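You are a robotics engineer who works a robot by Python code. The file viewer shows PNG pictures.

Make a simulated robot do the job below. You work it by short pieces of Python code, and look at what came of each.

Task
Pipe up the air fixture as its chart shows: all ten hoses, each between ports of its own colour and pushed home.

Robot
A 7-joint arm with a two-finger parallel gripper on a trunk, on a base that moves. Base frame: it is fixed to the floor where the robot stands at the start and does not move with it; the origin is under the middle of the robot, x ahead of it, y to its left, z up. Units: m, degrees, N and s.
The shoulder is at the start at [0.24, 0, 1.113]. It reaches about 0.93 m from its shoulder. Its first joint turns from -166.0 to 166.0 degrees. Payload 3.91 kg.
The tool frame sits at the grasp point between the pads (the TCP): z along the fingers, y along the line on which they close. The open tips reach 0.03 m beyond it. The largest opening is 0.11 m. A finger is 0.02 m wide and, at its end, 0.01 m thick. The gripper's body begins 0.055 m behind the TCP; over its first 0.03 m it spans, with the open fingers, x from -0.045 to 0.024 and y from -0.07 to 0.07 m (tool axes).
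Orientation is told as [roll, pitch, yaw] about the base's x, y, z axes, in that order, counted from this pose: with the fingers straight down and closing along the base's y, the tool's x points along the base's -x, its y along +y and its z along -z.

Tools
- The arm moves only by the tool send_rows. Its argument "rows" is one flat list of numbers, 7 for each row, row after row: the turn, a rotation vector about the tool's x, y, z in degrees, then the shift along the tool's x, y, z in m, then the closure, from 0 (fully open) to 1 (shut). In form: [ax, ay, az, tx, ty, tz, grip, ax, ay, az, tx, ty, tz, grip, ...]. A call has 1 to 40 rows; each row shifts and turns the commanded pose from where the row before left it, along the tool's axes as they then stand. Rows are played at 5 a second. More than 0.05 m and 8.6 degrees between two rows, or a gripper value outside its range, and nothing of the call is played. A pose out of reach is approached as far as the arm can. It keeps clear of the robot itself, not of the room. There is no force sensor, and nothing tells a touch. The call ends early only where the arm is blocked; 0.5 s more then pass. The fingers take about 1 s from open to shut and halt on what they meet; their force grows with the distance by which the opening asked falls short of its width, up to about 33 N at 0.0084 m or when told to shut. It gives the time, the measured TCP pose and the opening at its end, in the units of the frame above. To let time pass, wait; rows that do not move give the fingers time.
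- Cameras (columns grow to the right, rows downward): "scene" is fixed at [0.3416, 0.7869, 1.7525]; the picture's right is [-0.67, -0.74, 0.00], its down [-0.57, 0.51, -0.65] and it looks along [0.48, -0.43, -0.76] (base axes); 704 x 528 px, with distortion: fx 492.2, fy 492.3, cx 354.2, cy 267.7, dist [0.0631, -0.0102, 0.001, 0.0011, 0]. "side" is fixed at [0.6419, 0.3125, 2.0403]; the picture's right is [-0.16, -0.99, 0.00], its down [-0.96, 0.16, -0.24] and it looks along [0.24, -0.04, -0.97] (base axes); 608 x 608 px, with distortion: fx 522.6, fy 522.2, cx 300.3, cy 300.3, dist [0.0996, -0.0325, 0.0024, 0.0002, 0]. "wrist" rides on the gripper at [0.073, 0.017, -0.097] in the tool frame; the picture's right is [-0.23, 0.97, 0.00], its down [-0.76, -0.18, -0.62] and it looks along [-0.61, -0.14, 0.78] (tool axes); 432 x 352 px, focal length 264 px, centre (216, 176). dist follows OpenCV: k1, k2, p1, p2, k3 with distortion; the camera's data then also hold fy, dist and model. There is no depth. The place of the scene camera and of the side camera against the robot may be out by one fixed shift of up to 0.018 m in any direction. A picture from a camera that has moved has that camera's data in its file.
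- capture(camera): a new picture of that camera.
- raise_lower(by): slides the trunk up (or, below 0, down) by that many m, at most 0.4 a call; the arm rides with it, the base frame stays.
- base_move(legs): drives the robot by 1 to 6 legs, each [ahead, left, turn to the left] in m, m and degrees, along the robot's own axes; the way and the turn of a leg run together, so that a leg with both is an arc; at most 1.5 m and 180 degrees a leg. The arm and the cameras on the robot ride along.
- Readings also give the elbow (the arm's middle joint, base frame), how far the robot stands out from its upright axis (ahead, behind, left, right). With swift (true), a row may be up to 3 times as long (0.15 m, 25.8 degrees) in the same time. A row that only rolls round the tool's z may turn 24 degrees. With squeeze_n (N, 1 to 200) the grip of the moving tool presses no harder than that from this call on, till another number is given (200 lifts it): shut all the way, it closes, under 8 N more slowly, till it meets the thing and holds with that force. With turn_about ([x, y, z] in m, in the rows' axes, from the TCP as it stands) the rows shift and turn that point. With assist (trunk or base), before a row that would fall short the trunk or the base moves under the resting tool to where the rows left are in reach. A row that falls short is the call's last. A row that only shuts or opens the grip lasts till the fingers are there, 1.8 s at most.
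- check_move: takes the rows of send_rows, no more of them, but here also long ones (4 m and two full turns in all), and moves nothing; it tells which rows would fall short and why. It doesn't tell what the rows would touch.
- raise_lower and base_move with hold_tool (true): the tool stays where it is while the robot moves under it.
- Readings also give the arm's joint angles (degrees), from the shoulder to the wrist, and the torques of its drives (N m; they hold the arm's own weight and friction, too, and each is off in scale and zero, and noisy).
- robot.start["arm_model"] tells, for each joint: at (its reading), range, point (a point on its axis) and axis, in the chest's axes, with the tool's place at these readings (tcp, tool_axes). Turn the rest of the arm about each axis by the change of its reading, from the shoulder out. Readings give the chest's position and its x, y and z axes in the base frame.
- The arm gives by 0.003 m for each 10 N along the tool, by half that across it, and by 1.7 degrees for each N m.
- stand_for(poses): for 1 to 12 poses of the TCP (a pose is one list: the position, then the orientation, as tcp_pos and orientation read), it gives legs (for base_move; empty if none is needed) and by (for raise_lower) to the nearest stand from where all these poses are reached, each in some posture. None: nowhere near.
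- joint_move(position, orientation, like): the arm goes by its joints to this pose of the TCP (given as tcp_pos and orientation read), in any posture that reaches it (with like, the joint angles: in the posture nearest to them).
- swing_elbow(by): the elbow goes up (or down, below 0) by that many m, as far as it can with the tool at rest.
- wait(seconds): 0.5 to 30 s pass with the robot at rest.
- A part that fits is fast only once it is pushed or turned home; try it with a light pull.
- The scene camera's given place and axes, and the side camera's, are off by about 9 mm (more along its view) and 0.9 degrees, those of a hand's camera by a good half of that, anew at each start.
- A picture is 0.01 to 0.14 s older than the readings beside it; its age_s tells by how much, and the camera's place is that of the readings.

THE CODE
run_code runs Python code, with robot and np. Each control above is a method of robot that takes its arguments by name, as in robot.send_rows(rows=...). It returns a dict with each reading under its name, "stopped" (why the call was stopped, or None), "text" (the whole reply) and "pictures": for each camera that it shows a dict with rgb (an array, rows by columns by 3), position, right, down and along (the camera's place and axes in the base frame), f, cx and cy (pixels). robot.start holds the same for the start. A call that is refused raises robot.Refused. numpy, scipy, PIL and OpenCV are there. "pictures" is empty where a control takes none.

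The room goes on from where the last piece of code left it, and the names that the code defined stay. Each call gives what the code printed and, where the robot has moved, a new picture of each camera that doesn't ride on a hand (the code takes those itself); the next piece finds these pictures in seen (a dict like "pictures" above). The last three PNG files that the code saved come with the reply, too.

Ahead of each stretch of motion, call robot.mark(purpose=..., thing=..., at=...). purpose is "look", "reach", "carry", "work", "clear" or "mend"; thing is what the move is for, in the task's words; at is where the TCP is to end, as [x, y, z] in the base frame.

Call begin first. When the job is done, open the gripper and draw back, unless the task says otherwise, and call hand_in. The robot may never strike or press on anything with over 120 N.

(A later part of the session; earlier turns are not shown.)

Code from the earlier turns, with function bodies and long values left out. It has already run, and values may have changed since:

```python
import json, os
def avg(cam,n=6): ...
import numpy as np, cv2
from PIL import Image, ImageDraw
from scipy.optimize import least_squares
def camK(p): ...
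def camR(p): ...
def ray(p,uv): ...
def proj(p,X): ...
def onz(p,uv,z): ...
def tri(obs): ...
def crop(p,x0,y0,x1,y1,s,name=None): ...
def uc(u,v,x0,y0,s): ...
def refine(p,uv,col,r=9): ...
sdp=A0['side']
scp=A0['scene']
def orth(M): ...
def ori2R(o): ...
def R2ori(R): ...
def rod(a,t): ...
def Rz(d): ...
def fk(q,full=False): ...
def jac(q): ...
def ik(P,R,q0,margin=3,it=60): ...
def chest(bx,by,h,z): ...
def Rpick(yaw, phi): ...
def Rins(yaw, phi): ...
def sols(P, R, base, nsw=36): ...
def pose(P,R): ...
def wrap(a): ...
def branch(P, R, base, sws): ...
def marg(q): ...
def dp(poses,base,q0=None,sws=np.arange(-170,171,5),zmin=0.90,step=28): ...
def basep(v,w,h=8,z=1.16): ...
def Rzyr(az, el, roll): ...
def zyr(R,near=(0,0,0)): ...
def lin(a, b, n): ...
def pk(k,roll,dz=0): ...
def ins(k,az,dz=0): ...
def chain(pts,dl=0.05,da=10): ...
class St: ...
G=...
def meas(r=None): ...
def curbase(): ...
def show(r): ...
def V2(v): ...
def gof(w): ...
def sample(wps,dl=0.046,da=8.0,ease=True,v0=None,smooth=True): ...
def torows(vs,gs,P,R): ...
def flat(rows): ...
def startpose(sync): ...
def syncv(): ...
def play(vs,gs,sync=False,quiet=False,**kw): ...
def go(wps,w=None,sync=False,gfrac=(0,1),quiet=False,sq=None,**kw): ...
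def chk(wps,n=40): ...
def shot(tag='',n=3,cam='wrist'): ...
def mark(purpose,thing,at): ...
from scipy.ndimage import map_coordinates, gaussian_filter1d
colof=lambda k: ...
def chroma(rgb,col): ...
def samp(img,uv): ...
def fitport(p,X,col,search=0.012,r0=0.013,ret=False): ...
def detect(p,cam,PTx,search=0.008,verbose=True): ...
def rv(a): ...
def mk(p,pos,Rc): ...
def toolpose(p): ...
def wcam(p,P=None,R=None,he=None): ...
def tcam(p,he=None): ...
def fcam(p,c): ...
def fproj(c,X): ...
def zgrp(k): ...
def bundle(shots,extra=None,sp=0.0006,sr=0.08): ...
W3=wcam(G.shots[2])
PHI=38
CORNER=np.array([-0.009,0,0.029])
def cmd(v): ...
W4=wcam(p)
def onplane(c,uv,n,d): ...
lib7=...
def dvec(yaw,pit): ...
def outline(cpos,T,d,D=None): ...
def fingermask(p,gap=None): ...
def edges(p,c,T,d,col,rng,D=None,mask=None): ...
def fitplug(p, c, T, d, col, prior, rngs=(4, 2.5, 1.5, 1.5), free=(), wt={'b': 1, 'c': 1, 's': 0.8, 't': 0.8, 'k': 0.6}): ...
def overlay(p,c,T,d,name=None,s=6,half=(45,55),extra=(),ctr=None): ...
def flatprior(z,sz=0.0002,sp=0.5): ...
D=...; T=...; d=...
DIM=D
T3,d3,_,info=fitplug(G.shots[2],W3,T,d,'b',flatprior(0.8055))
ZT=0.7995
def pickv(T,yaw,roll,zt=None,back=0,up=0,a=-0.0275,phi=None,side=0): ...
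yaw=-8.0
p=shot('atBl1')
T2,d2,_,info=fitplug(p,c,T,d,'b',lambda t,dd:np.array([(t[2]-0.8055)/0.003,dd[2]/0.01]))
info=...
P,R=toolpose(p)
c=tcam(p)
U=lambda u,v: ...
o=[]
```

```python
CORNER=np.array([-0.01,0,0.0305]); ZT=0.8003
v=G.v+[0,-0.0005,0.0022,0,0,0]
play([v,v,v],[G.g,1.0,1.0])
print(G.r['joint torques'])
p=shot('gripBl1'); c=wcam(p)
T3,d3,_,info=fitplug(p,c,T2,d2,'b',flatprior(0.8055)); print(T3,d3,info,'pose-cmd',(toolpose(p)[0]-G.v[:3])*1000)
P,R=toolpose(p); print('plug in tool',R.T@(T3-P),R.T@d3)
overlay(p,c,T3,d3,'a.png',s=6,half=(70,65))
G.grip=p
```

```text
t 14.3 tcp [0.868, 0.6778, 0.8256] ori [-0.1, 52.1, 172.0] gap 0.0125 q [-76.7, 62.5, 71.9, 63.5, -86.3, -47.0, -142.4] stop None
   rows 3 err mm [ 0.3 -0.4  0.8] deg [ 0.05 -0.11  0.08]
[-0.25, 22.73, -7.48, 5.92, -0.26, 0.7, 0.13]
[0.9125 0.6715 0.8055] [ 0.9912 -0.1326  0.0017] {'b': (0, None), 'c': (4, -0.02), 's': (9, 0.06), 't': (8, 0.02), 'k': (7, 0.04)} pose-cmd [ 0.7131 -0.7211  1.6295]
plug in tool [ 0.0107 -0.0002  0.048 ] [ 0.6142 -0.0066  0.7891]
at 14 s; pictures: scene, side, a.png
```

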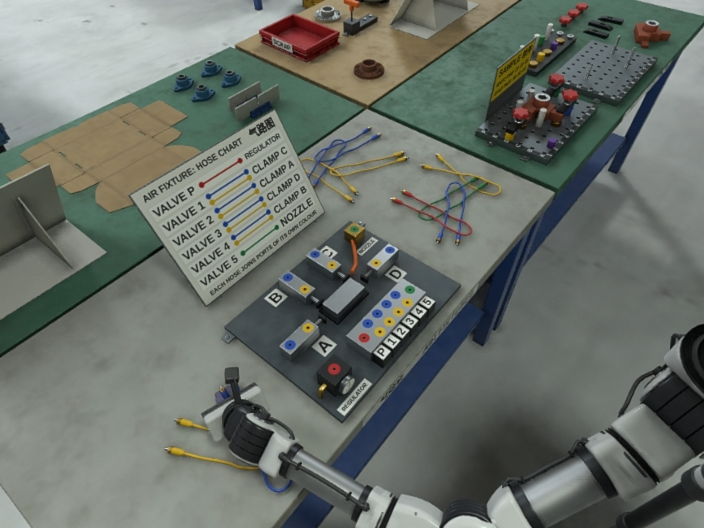

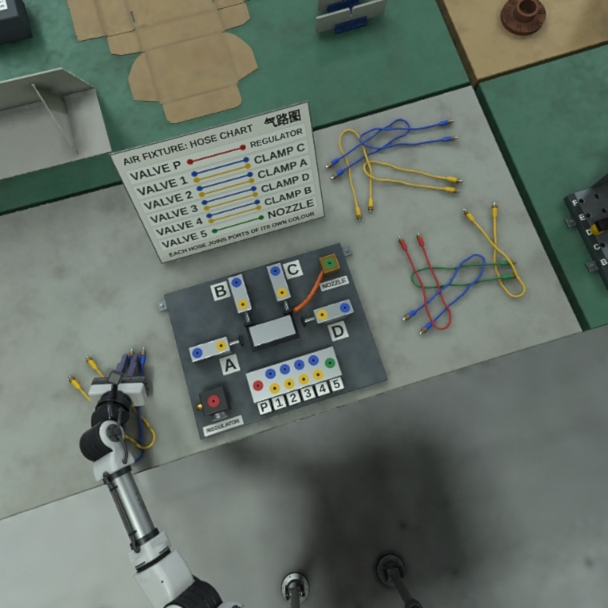

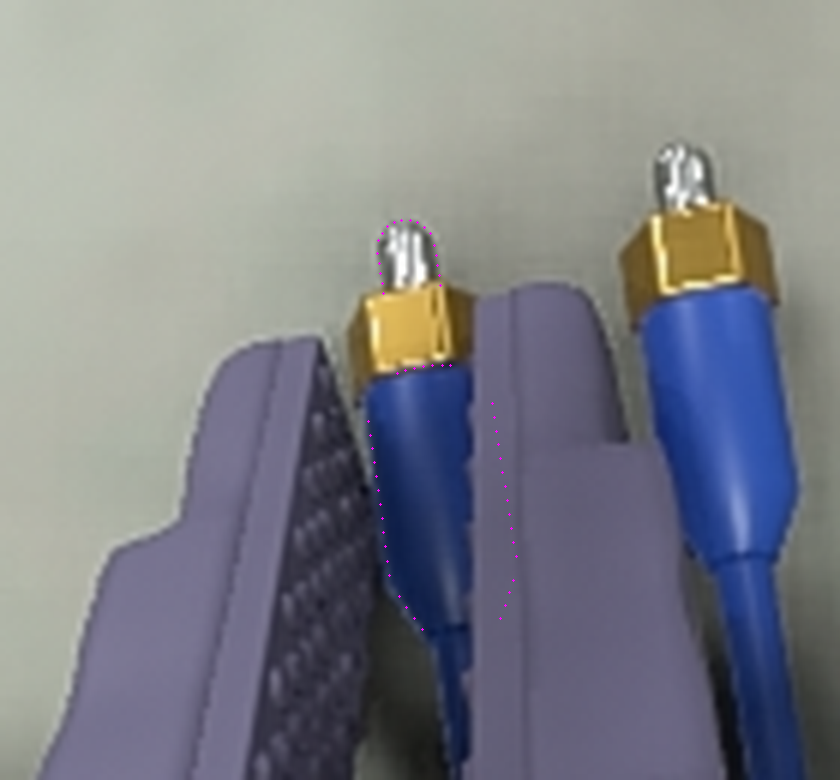

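```python
def insv(X,az,h,back=0,Tt=None,phi=None,roll=0):
    Tt=G.Tt if Tt is None else Tt; phi=G.phi if phi is None else phi
    R=Rins(az,phi); return np.r_[np.array(X)+[0,0,h]-Rz(az)@np.array([back,0,0])-R@Tt,az,90-phi,roll]
G.Tt=np.array([0.0108,-0.0001,0.0479]); G.phi=38
X=G.X['Bb']
mark('carry','blue hose to clamp B',insv(X,0,-0.01))
wps=[G.v+[0,0,0.05,0,0,0],[0.90,0.60,0.95,-8,44,-125],[0.95,0.46,0.96,-3,50,-40],cmd(insv(X,0,0.03,0.01))]
print(chk(wps+[cmd(insv(X,0,-0.012))])[0])
go(wps)
p=shot('hovBb'); c=wcam(p); detect(p,c,G.X,0.008)
crop(p,60,0,372,240,3.5,'a.png')
```

```text
every row is in reach
t 19.8 tcp [0.9922, 0.4025, 0.9224] ori [0.2, -38.1, -0.1] gap 0.0125 q [-51.5, 89.1, 93.5, 74.5, -72.1, -52.0, -29.7] stop None
   rows 25 err mm [ 3.3 -1.5  2.8] deg [ 0.16 -0.1   0.02]
   Bb [ 0.4 -1.   0. ] [198.1  64.3] r 12.13 n 72 rms 0.07
   Cb [ 0.5 -2.1  0. ] [ 74.4 106.5] r 12.20 n 72 rms 0.13
at 20 s; pictures: scene, side, a.png
```

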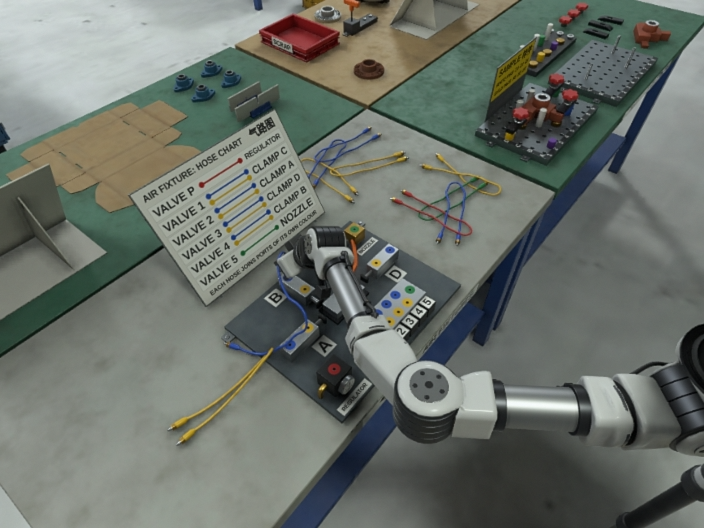

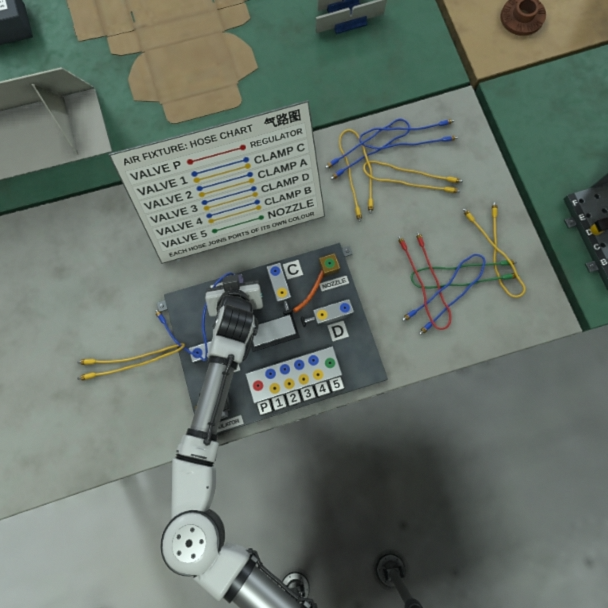

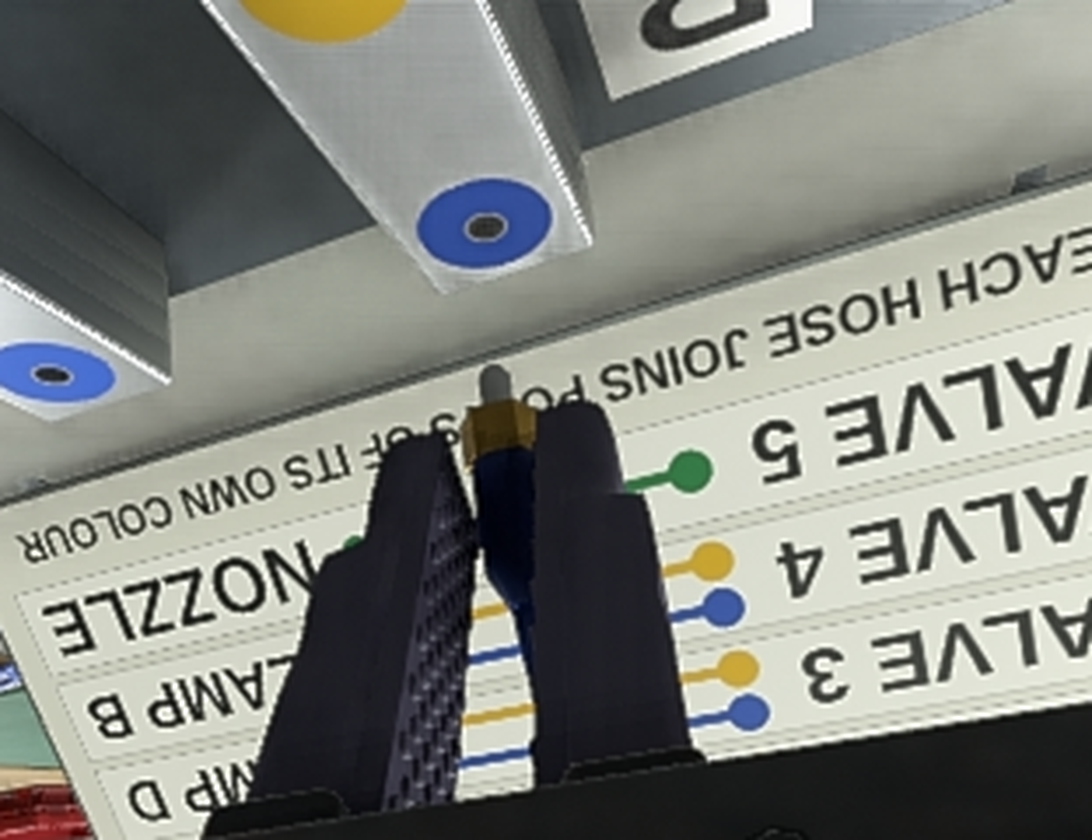

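```python
def fx(cam,n=3):
    p=shot(cam=cam,n=n); return fcam(p,G.c1 if cam=='side' else G.c2)
a=fx('side'); b=fx('scene')
im1=crop(a,65,255,265,400,5); im2=crop(b,160,220,380,455,4)
def cat(ims,name,vert=False):
    if vert: o=Image.new('RGB',(max(i.width for i in ims),sum(i.height for i in ims))); y=0
    else: o=Image.new('RGB',(sum(i.width for i in ims),max(i.height for i in ims))); y=0
    for i in ims:
        o.paste(i,(0,y) if vert else (y,0)); y+=i.height if vert else i.width
    o.save(name)
im1.save('a.png'); im2.save('b.png')
BS=[q for q in G.shots if q.get('obs')]
def fingers_extra(he):
    r=[]
    for i,s,x,uv in FO:
        q=G.shots[i]; r+=list((fproj(tcam(q,he),[x,s*(q['gap']/2+0.001),0.0305])[0]-uv)/1.5)
    return np.array(r)
FO=[(0,-1,0.0095,np.array((315,425))/3-.5),(2,-1,0.0095,np.array((318,339))/2.5-.5),(3,-1,0.0095,uc(335,474,100,20,4.5)),(0,1,0.0095,np.array((927,292))/3-.5),(2,1,0.0095,np.array((696,258))/2.5-.5),(3,1,0.0095,uc(568,423,100,20,4.5))]
he0=G.he.copy(); X0=dict(G.X)
f=bundle(BS,fingers_extra)
for q in BS: print(q['d'][:3]*1000,np.degrees(q['d'][3:]),'vs cmd',(q['pose'][0]-q['v'][:3])*1000)
print(G.X['Bb'],X0['Bb'])
```

```text
rms 0.3265580956144647 n 191 he mm [-2.734   5.0596 -0.3654] deg [-0.2481 -0.1637 -0.1765] sd [0.4782 0.4207 0.8801] [0.093  0.1024 0.1427]
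z [0.8524 0.8481 0.8479 0.8644] sd [1.1274 1.0862 1.2898 1.0782] xy sd [0.7428 0.499 ]
side [10.7043  1.7855  2.3867] [-0.105  -0.0366 -0.266 ] scene [20.4084  6.0976  6.3516] [ 0.0318 -0.2019 -0.7708]
[ 0.0257  0.0778 -0.2292] [ 0.0145 -0.0136  0.0547] vs cmd [ 1.9172 -0.6004  2.2355]
[0.243  0.0268 0.7042] [-0.0136 -0.0502 -0.0492] vs cmd [1.8502 0.3773 3.1012]
[-0.3529 -0.2184 -0.114 ] [-0.0079  0.0128 -0.021 ] vs cmd [ 1.6101 -0.9806  1.8473]
[ 0.0316  0.0983 -0.2906] [-0.0018  0.0011  0.014 ] vs cmd [ 3.8994 -1.2937  3.0175]
[1.0194 0.404  0.8481] [1.0217 0.4043 0.8466]
at 20 s; pictures: a.png, b.png
```

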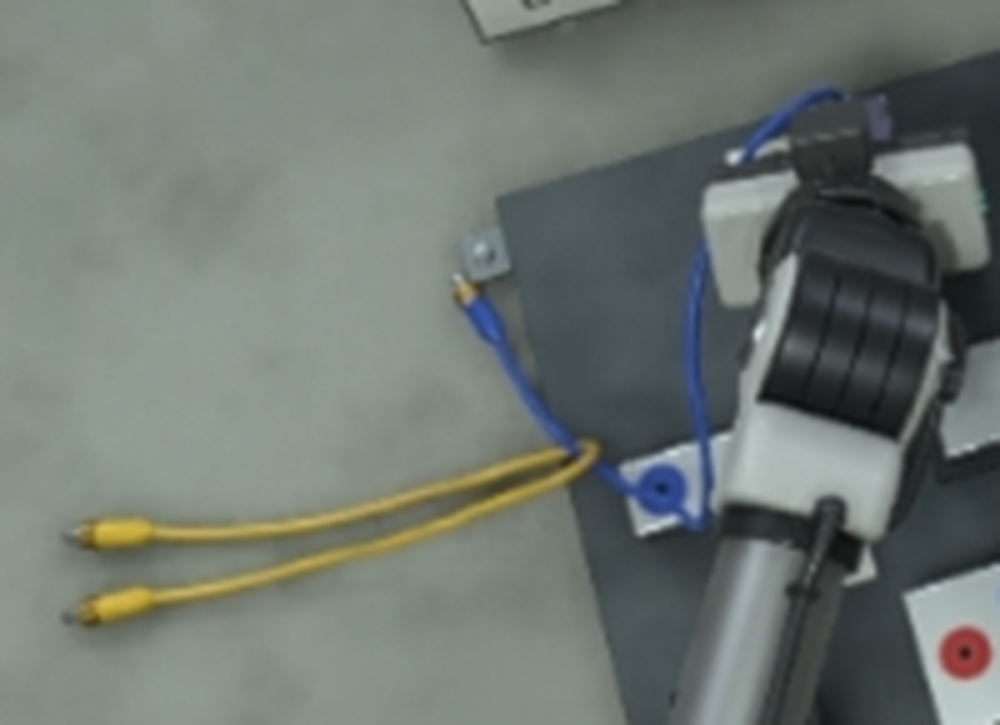

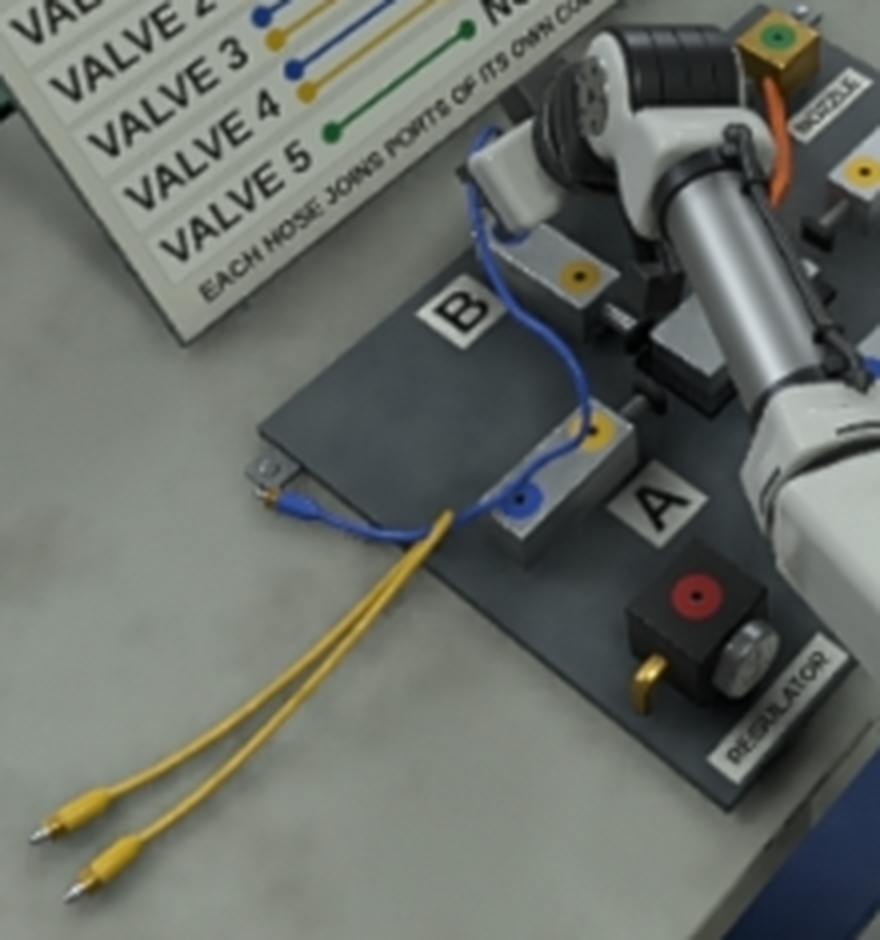

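```python
SD=fcam(sdp,G.c1); SC=fcam(scp,G.c2)
HP=0.0057
def handprior(phi=38,h=HP,sh=0.0002,sp=0.3):
    up=np.array([np.cos(np.radians(phi)),0,-np.sin(np.radians(phi))])
    return lambda t,d: np.array([((t-0.028*d-CORNER)@up-h)/sh,(d@up)/np.radians(sp),d[1]/0.01])
dt=np.array([np.sin(np.radians(38)),0,np.cos(np.radians(38))])
for q in (G.grip,p):
    t,dd,_,info=fitplug(q,tcam(q),G.Tt,dt,'b',handprior()); print(t,dd,info,fproj(tcam(q),t))
G.Tt=t
P,R=p['pose']; G.off=P-G.v[:3]; print(G.off)
X=G.X['Bb']
go([cmd(insv(X,0,0.003))],dl=0.015)
p=shot('hov2Bb'); c=wcam(p); detect(p,c,G.X,0.004)
P,R=toolpose(p); print('tip-port mm',(P+R@G.Tt-X)*1000,'by cmd',(G.v[:3]+G.off+V2(G.v)[1]@G.Tt-X)*1000)
th=np.linspace(0,2*np.pi,40); ring=lambda X,r: X+r*np.c_[np.cos(th),np.sin(th),0*th]
overlay(p,c,P+R@G.Tt,R@dt,'a.png',s=10,half=(45,45),extra=[(ring(X,0.0125),(0,255,0)),(ring(X,0.003),(0,255,0))],ctr=fproj(c,X+[0,0,0.008])[0])
```

```text
[0.0108 0.     0.0478] [ 0.6164 -0.0032  0.7874] {'b': (0, None), 'c': (4, 0.0), 's': (9, 0.06), 't': (8, 0.01), 'k': (6, 0.03)} [[200.6006 103.8039]]
[ 0.0106 -0.0003  0.0478] [ 0.614  -0.0194  0.7891] {'b': (0, None), 'c': (4, 0.07), 's': (10, 0.16), 't': (9, 0.05), 'k': (6, -0.08)} [[200.1608 104.3692]]
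[ 0.0039 -0.0013  0.003 ]
t 20.7 tcp [0.997, 0.405, 0.8953] ori [0.3, -38.1, -0.1] gap 0.0125 q [-50.6, 86.6, 94.2, 72.5, -70.3, -50.3, -29.2] stop None
   rows 3 err mm [ 2.6 -0.6  3. ] deg [ 0.24 -0.1   0.08]
   Bb [0.7 1.  0. ] [200.5  99.9] r 12.05 n 64 rms 0.10
   By [0.4 1.  0. ] [149.3  33.3] r 12.07 n 60 rms 0.07
   Cb [0.8 0.6 0. ] [ 69.2 139.5] r 12.12 n 64 rms 0.17
tip-port mm [-0.7459  0.5992  3.618 ] by cmd [0. 0. 3.]
at 21 s; pictures: scene, side, a.png
```

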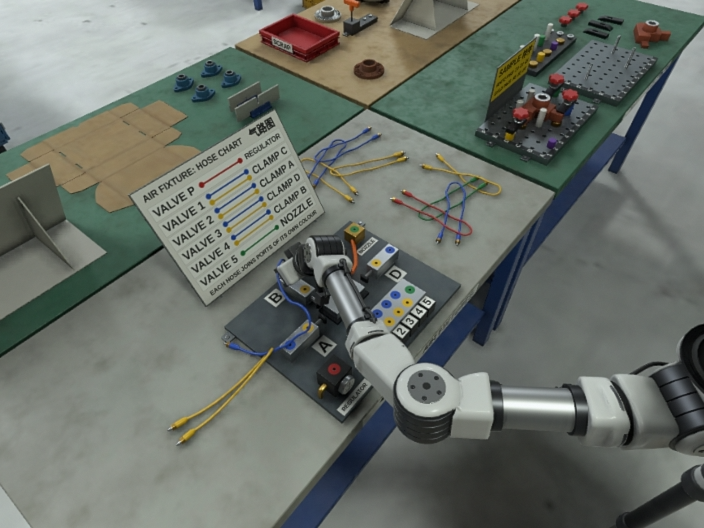

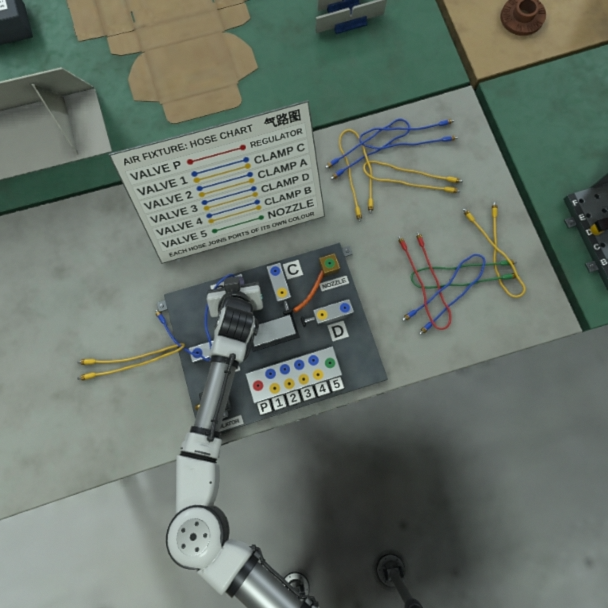

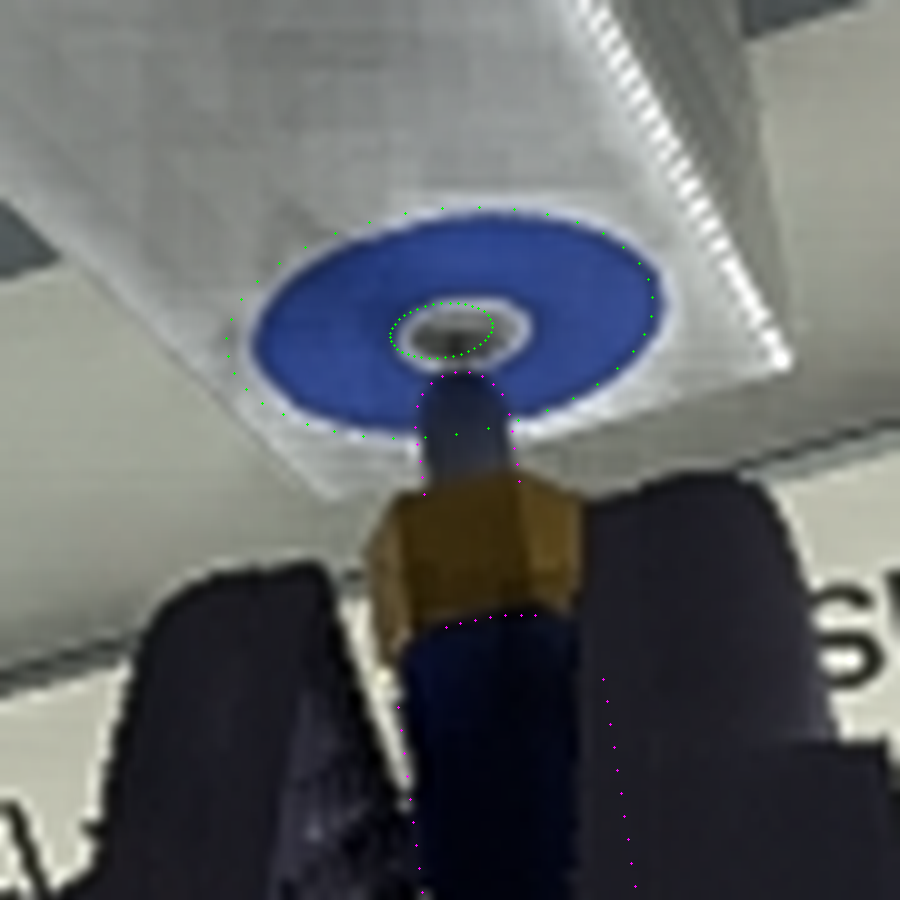

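```python
def refpose(p,sp=0.0005,sr=0.06,prior=None):
    P,R=toolpose(p); ks=list(p['obs'])
    def res(x):
        r=[x[:3]/sp,x[3:]/np.radians(sr)]
        if prior is not None: r.append((P+x[:3]-prior)/0.0005)
        if ks:
            sg=np.array([0.15 if p['obs'][k]['n']>55 else 0.4 for k in ks])
            r.append(((fproj(wcam(p,P+x[:3],rv(x[3:])@R),[G.X[k] for k in ks])-np.array([p['obs'][k]['uv'] for k in ks]))/sg[:,None]).ravel())
        return np.concatenate(r)
    f=least_squares(res,np.zeros(6),x_scale=0.001,loss='soft_l1',f_scale=2); p['pose']=(P+f.x[:3],rv(f.x[3:])@R); return p['pose']
BS=[q for q in G.shots if q.get('obs')]
f=bundle(BS,fingers_extra)
t,dd,_,info=fitplug(G.grip,tcam(G.grip),G.Tt,dt,'b',handprior()); t2,dd,_,info=fitplug(p,tcam(p),G.Tt,dt,'b',handprior()); print(t,t2,info); G.Tt=t2
P,R=p['pose']; X=G.X['Bb']; e=P+R@G.Tt-X; print('tip-port',e*1000,X)
mark('work','blue hose into clamp B',G.v[:3]-e-[0,0,0.010])
v0=G.v.copy(); v0[:2]-=e[:2]; v0[2]-=e[2]   # command for the tip at the port's face
vs=[v0+[0,0,h,0,0,0] for h in (0.002,-0.001,-0.004,-0.007,-0.010,-0.012)]
play(vs,[1]*len(vs)); print(G.r['joint torques'])
p=shot('inBb'); c=wcam(p); detect(p,c,G.X,0.004)
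P,R=refpose(p); print('tip-port mm',(P+R@G.Tt-X)*1000)
overlay(p,wcam(p),P+R@G.Tt,R@dt,'a.png',s=10,half=(45,45),extra=[(ring(X,0.0121),(0,255,0))],ctr=fproj(c,X+[0,0,0.008])[0])
```

```text
rms 0.3354696895113159 n 203 he mm [-2.7174  4.8997 -0.3641] deg [-0.2649 -0.1768 -0.2392] sd [0.4422 0.391  0.8502] [0.0868 0.098  0.1327]
z [0.8526 0.8484 0.8481 0.8645] sd [0.9785 0.9064 1.136  0.9512] xy sd [0.7081 0.4694]
side [10.342   2.7211  1.7573] [-0.1494 -0.0664 -0.2005] scene [19.9367  5.5132  5.6617] [ 0.0243 -0.2249 -0.7003]
[ 0.0108 -0.      0.0478] [ 0.0107 -0.0003  0.0478] {'b': (0, None), 'c': (3, 0.17), 's': (8, 0.23), 't': (8, 0.11), 'k': (7, -0.02)}
tip-port [-0.9098 -0.441   3.1695] [1.0193 0.4044 0.8484]
t 22.1 tcp [0.9972, 0.4053, 0.8857] ori [0.1, -39.0, 0.1] gap 0.0125 q [-50.8, 85.3, 94.4, 72.4, -68.7, -49.0, -29.5] stop None
   rows 6 err mm [ 1.9 -0.7  8.6] deg [ 0.08 -1.    0.16]
[-1.29, 16.07, -2.94, -0.5, -0.03, -1.18, 0.08]
   Bb [-0.9  0.1  0. ] [201.1 112.7] r 12.03 n 53 rms 0.10
   By [-0.6  0.2  0. ] [148.9  53. ] r 11.96 n 72 rms 0.09
   Cb [-0.6  0.6  0. ] [ 67.8 150.9] r 12.11 n 60 rms 0.17
tip-port mm [ 0.1566  0.0624 -5.4748]
at 22 s; pictures: scene, side, a.png
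```

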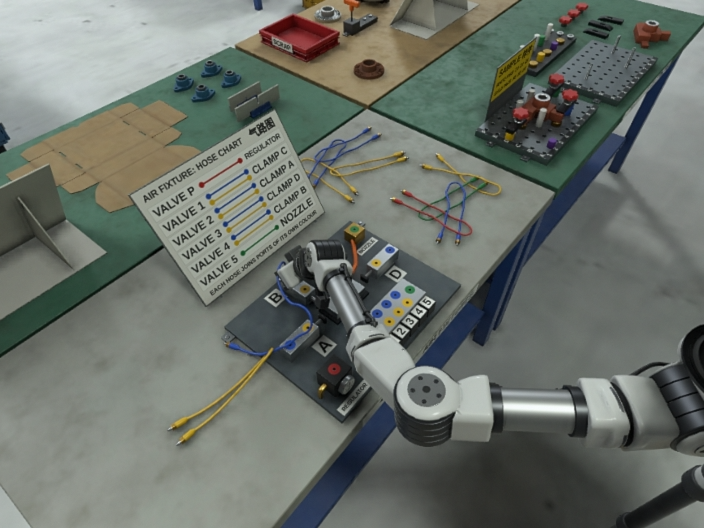

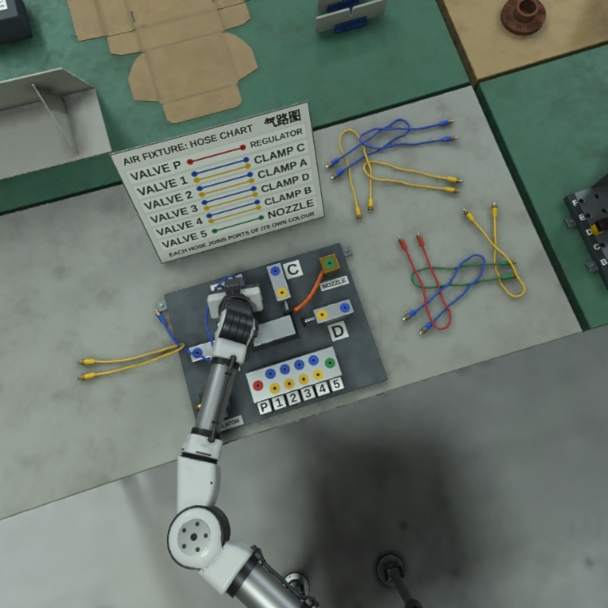

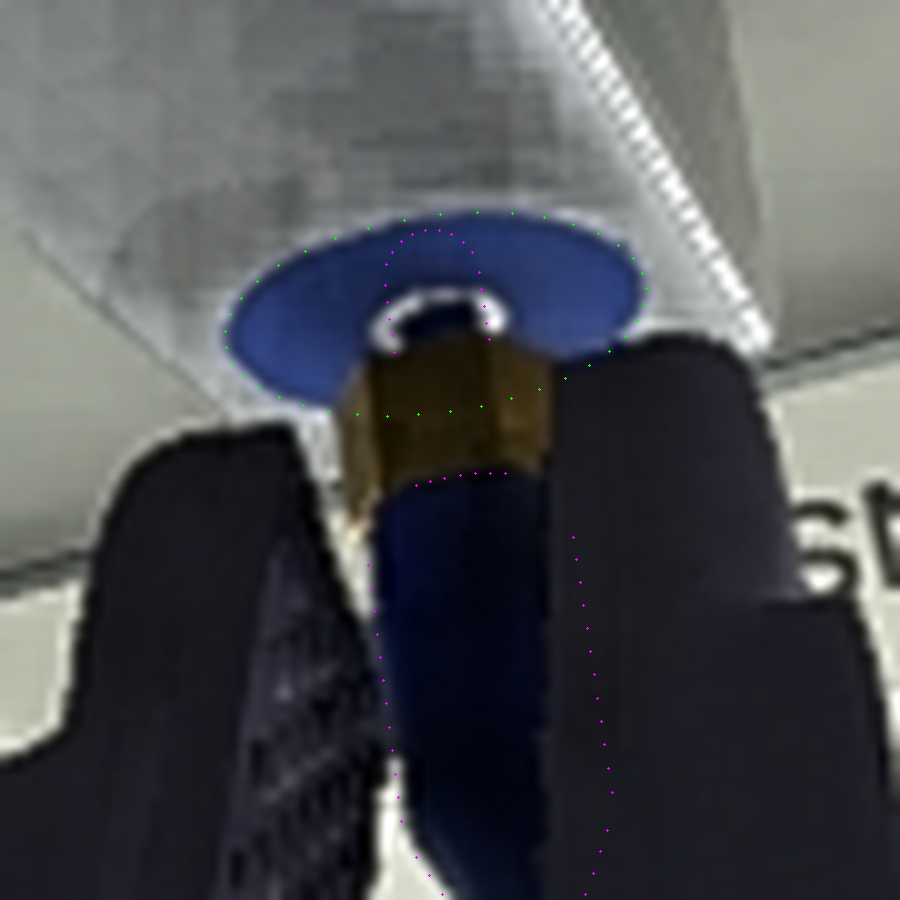

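```python
import re
def rd(t,key): return np.array(json.loads(re.search(key+r': (\[.*?\])',t).group(1)))
def force(t1,t0):
    q=rd(t1,'joint angles'); dtau=rd(t1,'joint torques')-rd(t0,'joint torques')
    P,R,ps,ax=fk(q,True); tip=P+R@G.Tt; J=np.cross(ax,tip-ps)
    w=1/np.array([1,1,0.8,0.8,0.3,0.3,0.2])
    return np.linalg.lstsq(J*w[:,None],-dtau*w,rcond=None)[0]
G.free=G.log[-2]; print('F on tool',force(G.log[-1],G.free))
vs=[v0+[0,0,h,0,0,0] for h in (-0.014,-0.016,-0.018)]
play(vs,[1]*len(vs)); print('F on tool',force(G.log[-1],G.free))
def incheck(k,name='a.png',s=7):
    p=shot('in'+k); X=G.X[k]; detect(p,wcam(p),G.X,0.003,verbose=False)
    P,R=refpose(p); e=P+R@G.Tt-X; print('ports seen',list(p['obs']),'tip-port mm',e*1000)
    im=overlay(p,wcam(p),P+R@G.Tt,R@dt,name,s=s,half=(45,45),extra=[(ring(X,0.0121),(0,255,0))],ctr=fproj(wcam(p),X+[0,0,0.008])[0])
    return p,e,im
p,e,_=incheck('Bb',s=10)
```

```text
F on tool [ 0.6104 -0.9505 13.1665]
t 23.0 tcp [0.9973, 0.4052, 0.882] ori [0.2, -39.0, 0.1] gap 0.0125 q [-50.6, 84.9, 94.5, 72.1, -68.2, -48.8, -29.6] stop None
   rows 3 err mm [ 2.  -0.8 10.9] deg [ 0.16 -1.    0.22]
F on tool [-2.0848 -0.4233 17.0621]
ports seen ['Bb', 'By', 'Cb'] tip-port mm [-0.0088  0.1705 -9.6057]
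at 23 s; pictures: scene, side, a.png
```

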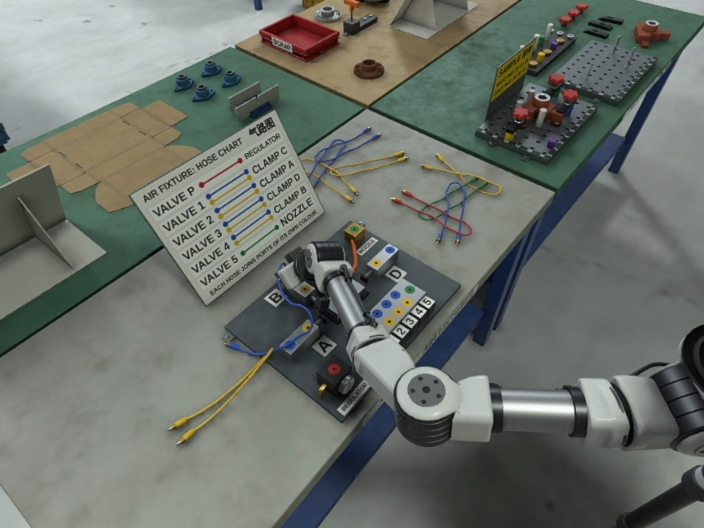

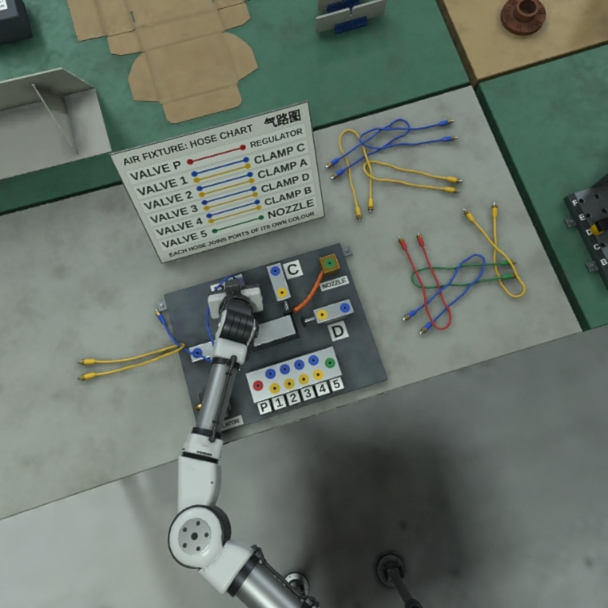

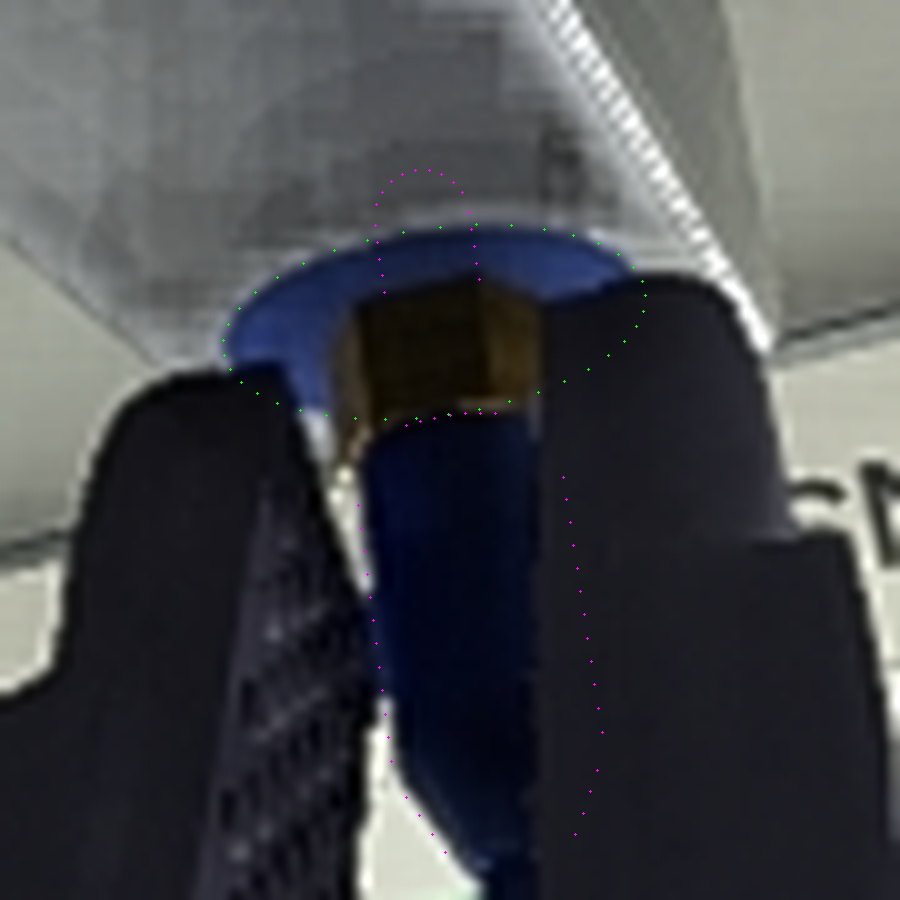

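```python
vs=[v0+[0,0,h,0,0,0] for h in (-0.020,-0.0215)]
play(vs,[1]*len(vs)); print('F on tool',force(G.log[-1],G.free))
p,e,i1=incheck('Bb',None)
vs=[v0+[0,0,h,0,0,0] for h in (-0.015,-0.009,-0.006)]
play(vs,[1]*len(vs)); print('F on tool',force(G.log[-1],G.free))
p,e,i2=incheck('Bb',None)
cat([i1,i2],'a.png')
```

```text
t 23.6 tcp [0.9972, 0.4052, 0.8819] ori [0.2, -39.3, -0.1] gap 0.0125 q [-50.6, 85.4, 95.3, 72.2, -68.6, -48.0, -30.0] stop None
   rows 2 err mm [ 1.9 -0.8 14.3] deg [ 0.16 -1.3   0.02]
F on tool [-3.298  -0.3187 22.865 ]
ports seen ['Bb', 'By', 'Cb'] tip-port mm [ 0.1808  0.0321 -9.6655]
t 24.4 tcp [0.9978, 0.4051, 0.8822] ori [0.3, -38.3, 0.0] gap 0.0125 q [-50.4, 85.6, 94.9, 72.0, -69.3, -49.3, -29.5] stop None
   rows 3 err mm [ 2.5 -0.9 -0.9] deg [ 0.24 -0.3   0.19]
F on tool [ 6.089   0.8759 -5.0915]
ports seen ['Bb', 'By', 'Cb'] tip-port mm [ 0.1451  0.0918 -9.8069]
at 24 s; pictures: scene, side, a.png
```

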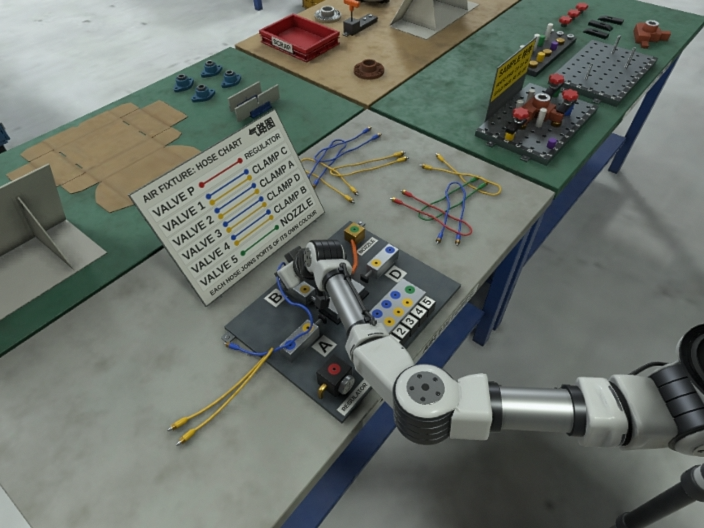

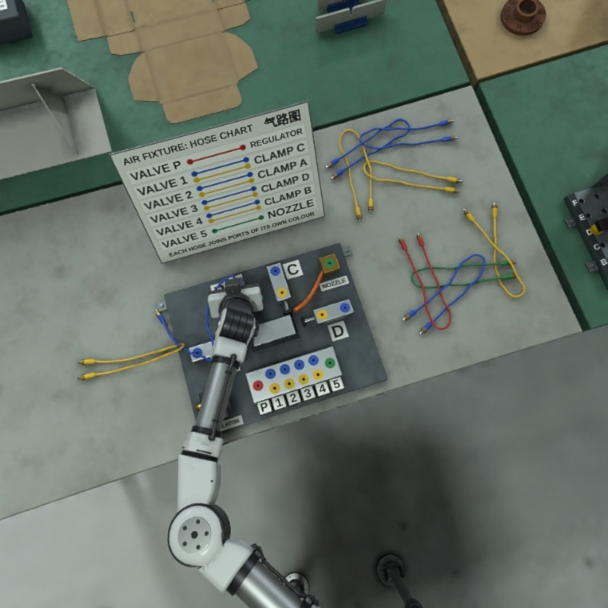

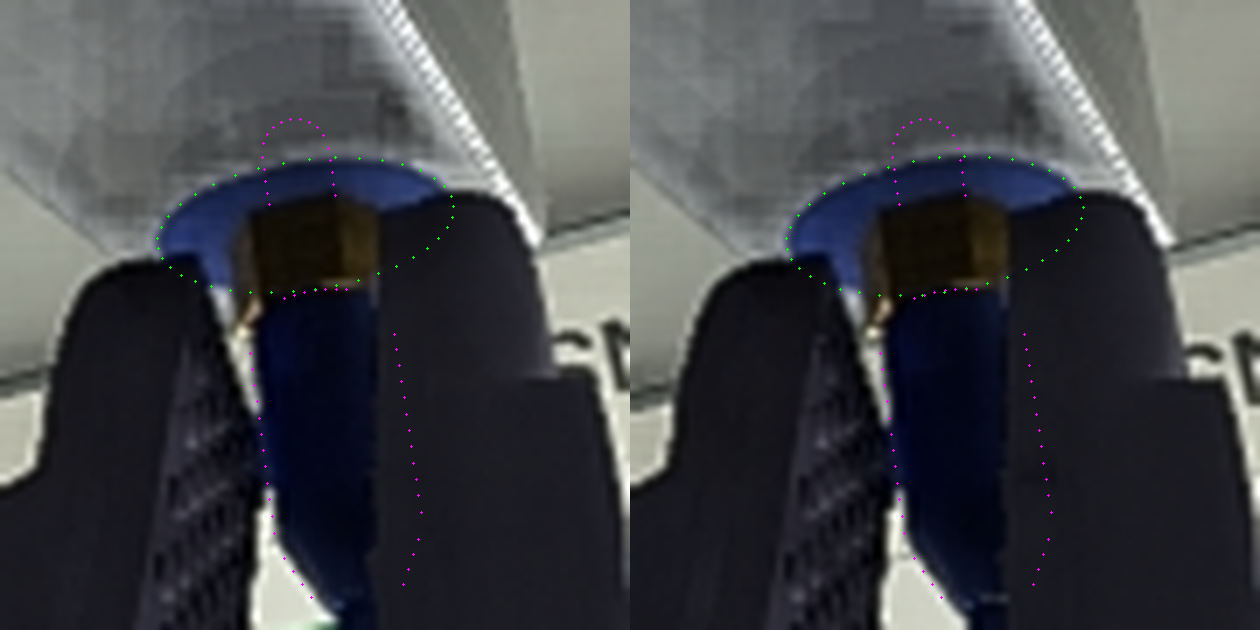

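```python
a=fx('side',5); b=fx('scene',5)
i1=crop(a,145,300,215,370,10); i2=crop(b,215,315,305,385,10); cat([i1,i2],'a.png')
ZP=0.8058
def rough(c,tip,back,x0,y0,s,z=None):
    z=ZP if z is None else z
    t=onz(c,uc(*tip,x0,y0,s),z); k=onz(c,uc(*back,x0,y0,s),z); d=t-k
    return t,float(np.degrees(np.arctan2(d[1],d[0])))
Yn=rough(a,(62,620),(160,598),65,255,5); Yf=rough(a,(64,536),(160,532),65,255,5); Bt=rough(a,(453,274),(500,350),65,255,5)
print(Yn,Yf,Bt)
print(rough(b,(66,900),(143,838),160,220,4),rough(b,(30,840),(113,792),160,220,4),rough(b,(254,492),(325,515),160,220,4))
b0=curbase(); q0=np.array(G.r['joint angles'])
for db in [(0,0,0),(0,0,-0.06),(0.04,0,0),(0,0.08,0),(0.03,0.1,0),(0,0.2,0)]:
    bb=(b0[0]+db[0],b0[1]+db[1],b0[2],b0[3]+db[2])
    pts=[G.v,G.v+[-0.05,0,0.08,0,0,0],pickv(*Yn,-180,back=0.03,up=0.1),pickv(*Yn,-180),pickv(*Yn,-180,up=0.1),insv(G.X['By'],0,0.05),insv(G.X['By'],0,-0.01),insv(G.X['By'],0,0.1),pickv(*Bt,-180,up=0.1),pickv(*Bt,-180),pickv(*Bt,-180,up=0.12),insv(G.X['4b'],0,0.06),insv(G.X['4b'],0,-0.01)]
    m,path=dp(chain(pts),bb,q0=q0); print(db,m,None if path is None else path[::14].round().astype(int).tolist())
```

```text
(array([0.8636, 0.799 , 0.8058]), 92.88078235761728) (array([0.9024, 0.796 , 0.8058]), 82.23085821873623) (array([0.9971, 0.6084, 0.8058]), 23.86797936611742)
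(array([0.8647, 0.7985, 0.8058]), 91.85749586993506) (array([0.9032, 0.7965, 0.8058]), 81.51393002005196) (array([0.9976, 0.6082, 0.8058]), 27.351219868544472)
(0, 0, 0) -99.0 [[-50, 76, 82, 73, -59, -58, -25], [-49, 55, 44, 81, -1, -92, -164], [-33, 56, 12, 59, 32, -85, 146], [-27, 44, 14, 90, -9, -93, -33], [-28, 48, 13, 87, -15, -91, -55], [-36, 43, 15, 76, -8, -65, 176], [-31, 35, 18, 110, 169, 98, 90]]
(0, 0, -0.06) -99.0 [[-51, 83, 82, 74, -66, -60, -26], [-53, 65, 51, 81, -12, -96, -168], [-33, 61, 11, 60, 31, -90, 150], [-26, 50, 13, 90, -10, -99, -34], [-27, 55, 12, 86, -16, -97, -56], [-35, 47, 14, 78, -8, -72, 176], [-28, 42, 15, 109, 168, 105, 89]]
(0.04, 0, 0) -99.0 [[-57, 75, 83, 84, -57, -61, -29], [-58, 54, 52, 91, -6, -95, -166], [-37, 50, 13, 71, 31, -89, 150], [-31, 40, 16, 99, -10, -97, -33], [-31, 44, 14, 96, -16, -96, -56], [-40, 37, 16, 86, -9, -69, 177], [-34, 31, 20, 117, 168, 101, 90]]
(0, 0.08, 0) -99.0 [[-45, 76, 82, 77, -54, -62, -35], [-45, 53, 46, 88, 2, -100, -169], [-28, 51, 13, 71, 35, -94, 145], [-20, 42, 15, 95, 176, 96, 140], [-21, 46, 14, 92, 170, 94, 118], [-30, 38, 16, 85, 179, 70, -11], [-22, 33, 19, 113, 176, 100, 84]]
(0.03, 0.1, 0) -99.0 [[-48, 75, 84, 86, -51, -65, -40], [-51, 53, 54, 96, -1, -104, -173], [-29, 45, 14, 81, 35, -99, 147], [-20, 38, 16, 102, 177, 100, 139], [-21, 42, 15, 100, 171, 98, 117], [-32, 33, 18, 93, 180, 74, -12], [-22, 30, 20, 119, 178, 103, 82]]
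(0, 0.2, 0) -99.0 [[-34, 76, 82, 78, -48, -67, -47], [-31, 48, 42, 93, 12, -109, -172], [-19, 46, 14, 80, -140, 105, -38], [-8, 41, 15, 96, -176, 99, 132], [-9, 45, 14, 95, 178, 97, 110], [-20, 34, 18, 92, -172, 75, -21], [-7, 33, 18, 113, -173, 103, 75]]
at 24 s; pictures: a.png
```

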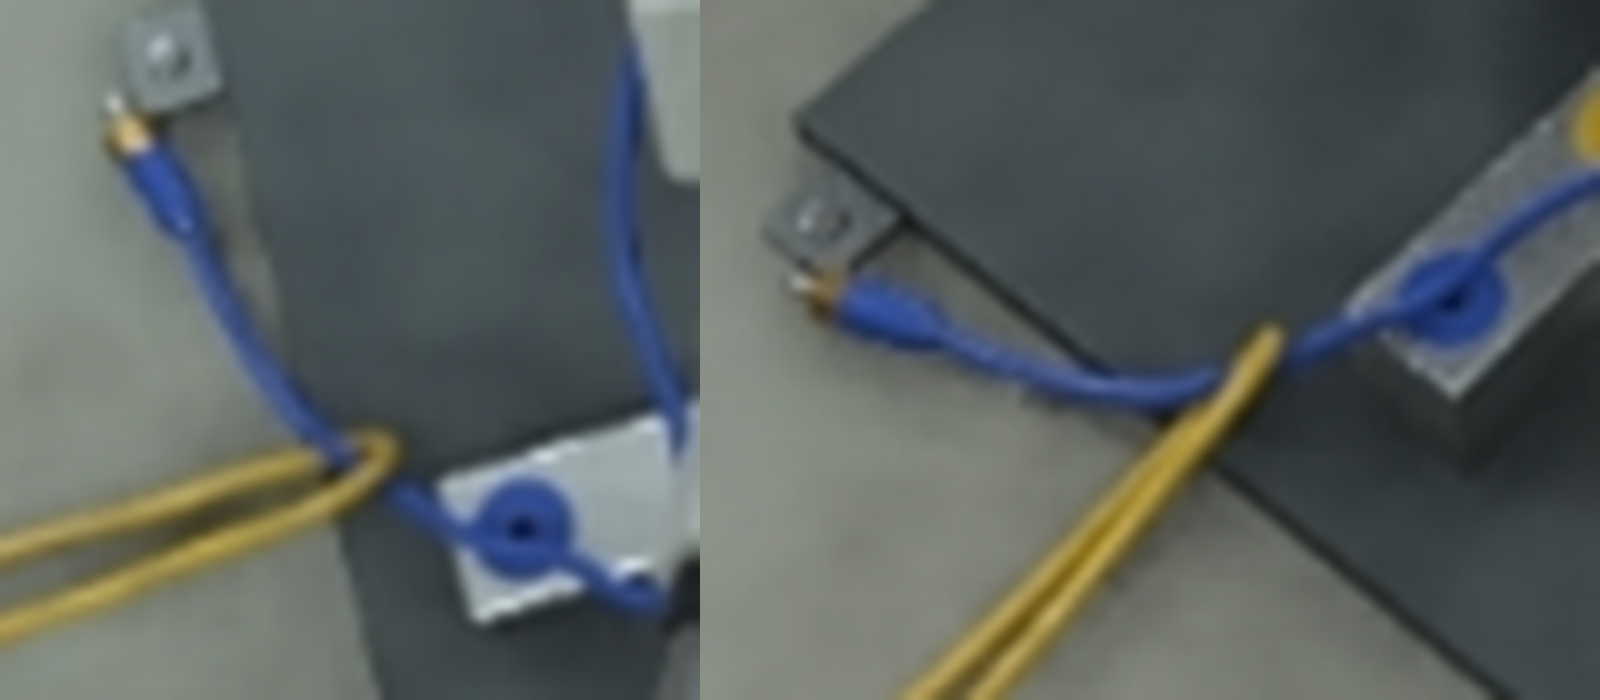

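```python
def dpinfo(pts,bb,q0=None,step=14):
    ps=chain(pts); m,path=dp(ps,bb,q0=q0)
    if m<-50:
        for i in range(2,len(ps)+1):
            if dp(ps[:i],bb,q0=q0)[0]<-50: return 'fail at %d/%d %s'%(i,len(ps),ps[i-1][0])
    mm=marg(path).min(1); i=mm.argmin()
    return 'm %.0f at %d/%d %s'%(m,i,len(ps),path[i].round().astype(int).tolist())
for db in [(0,0,0),(0,0,-0.06),(0.04,0,0),(0,0.08,0),(0.04,0.1,0)]:
    bb=(b0[0]+db[0],b0[1]+db[1],b0[2],b0[3]+db[2])
    for az in (20,50):
        pts=[G.v,G.v+[-0.05,0,0.08,0,0,0],pickv(*Yn,180,back=0.03,up=0.1),pickv(*Yn,180),pickv(*Yn,180,up=0.1),insv(G.X['By'],az,0.05),insv(G.X['By'],az,-0.01)]
        print(db,az,dpinfo(pts,bb,q0))
    pts=[insv(G.X['By'],50,-0.01),insv(G.X['By'],50,0.1),pickv(*Bt,-180,up=0.1,phi=45),pickv(*Bt,-180,phi=45),pickv(*Bt,-180,up=0.12,phi=45),insv(G.X['4b'],0,0.06,phi=45),insv(G.X['4b'],0,-0.01,phi=45)]
    print('    tail',dpinfo(pts,bb))
pts=[G.v+[-0.05,0,0.08,0,0,0],pickv(*Yn,180,back=0.03,up=0.1),pickv(*Yn,180),pickv(*Yn,180,up=0.1),insv(G.X['By'],50,0.05),insv(G.X['By'],50,-0.01)]
print(chk(pts)[0])
```

```text
(0, 0, 0) 20 m 30 at 45/48 [-54, 93, 94, 89, -59, -66, -63]
(0, 0, 0) 50 m 29 at 42/48 [-47, 92, 95, 80, -53, -86, -64]
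    tail m 32 at 46/49 [65, 85, -90, 131, 44, -76, 70]
(0, 0, -0.06) 20 m 27 at 42/48 [-57, 97, 90, 89, -60, -73, -40]
(0, 0, -0.06) 50 m 25 at 39/48 [-50, 99, 96, 78, -58, -88, -36]
    tail m 32 at 47/49 [65, 91, -88, 131, 49, -74, 72]
(0.04, 0, 0) 20 m 27 at 26/48 [-61, 88, 97, 60, -40, -87, 84]
(0.04, 0, 0) 50 m 27 at 34/48 [-60, 94, 100, 82, -49, -88, 4]
    tail m 18 at 46/49 [68, 89, -92, 138, 45, -75, 76]
(0, 0.08, 0) 20 m 25 at 38/48 [-53, 99, 103, 91, -54, -76, -27]
(0, 0.08, 0) 50 m 25 at 33/48 [-50, 96, 104, 76, -54, -90, 7]
    tail m 35 at 46/49 [77, 85, -90, 129, 49, -68, 59]
(0.04, 0.1, 0) 20 m 21 at 34/48 [-58, 102, 107, 96, -55, -83, -3]
(0.04, 0.1, 0) 50 m 21 at 38/48 [-47, 102, 106, 92, -61, -89, -47]
    tail m 23 at 46/49 [85, 85, -90, 136, 49, -67, 58]
every row is in reach
at 24 s; pictures: scene, side
```

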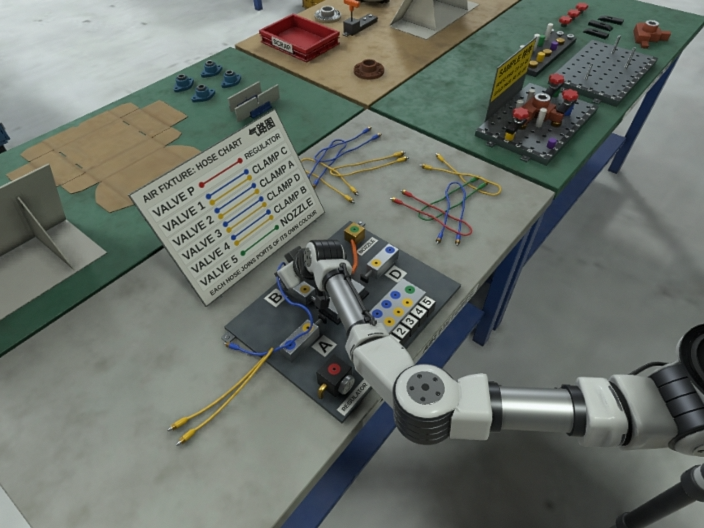

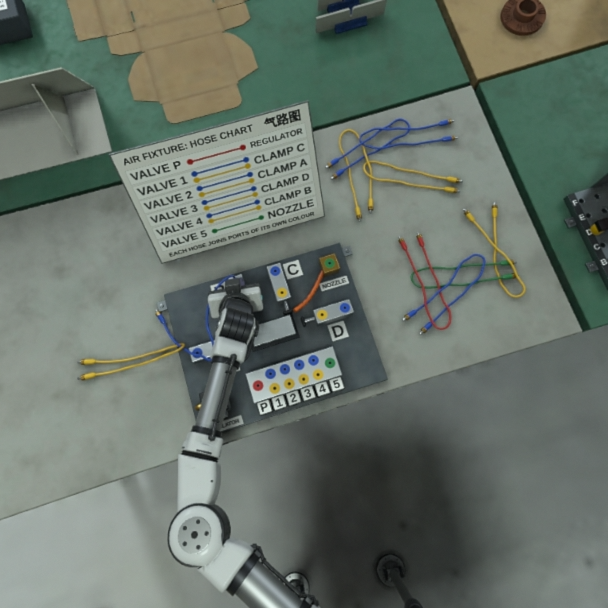

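```python
def release(v0,w=0.026,back=0.07,up=0.02,then=()):
    vn=v0+[0,0,-0.0097,0,0,0]; z=V2(vn)[1][:,2]
    end=vn.copy(); end[:3]+=-back*z+[0,0,up]
    mid=vn.copy(); mid[:3]+=-0.03*z+[0,0,0.002]
    vs=sample([mid,end]+list(then),v0=vn,dl=0.035 if not len(then) else 0.046); g=gof(w)
    return play([vn,vn]+list(vs),[1,g]+[g]*len(vs))
mark('clear','blue hose at clamp B',v0[:3]+[-0.04,0,0.07])
release(v0)
p=shot('outBb'); crop(p,60,0,372,240,2.5,'b.png')
a=fx('side'); b=fx('scene'); cat([crop(a,140,250,300,400,4.5),crop(b,210,220,370,370,4.5)],'a.png')
```

```text
t 26.4 tcp [0.9545, 0.4064, 0.9565] ori [0.3, -38.2, 0.0] gap 0.0255 q [-57.9, 92.1, 91.5, 84.9, -72.1, -55.5, -33.5] stop None
   rows 6 err mm [2.3 0.4 1.9] deg [ 0.24 -0.2   0.19]
at 26 s; pictures: scene, side, b.png, a.png
```

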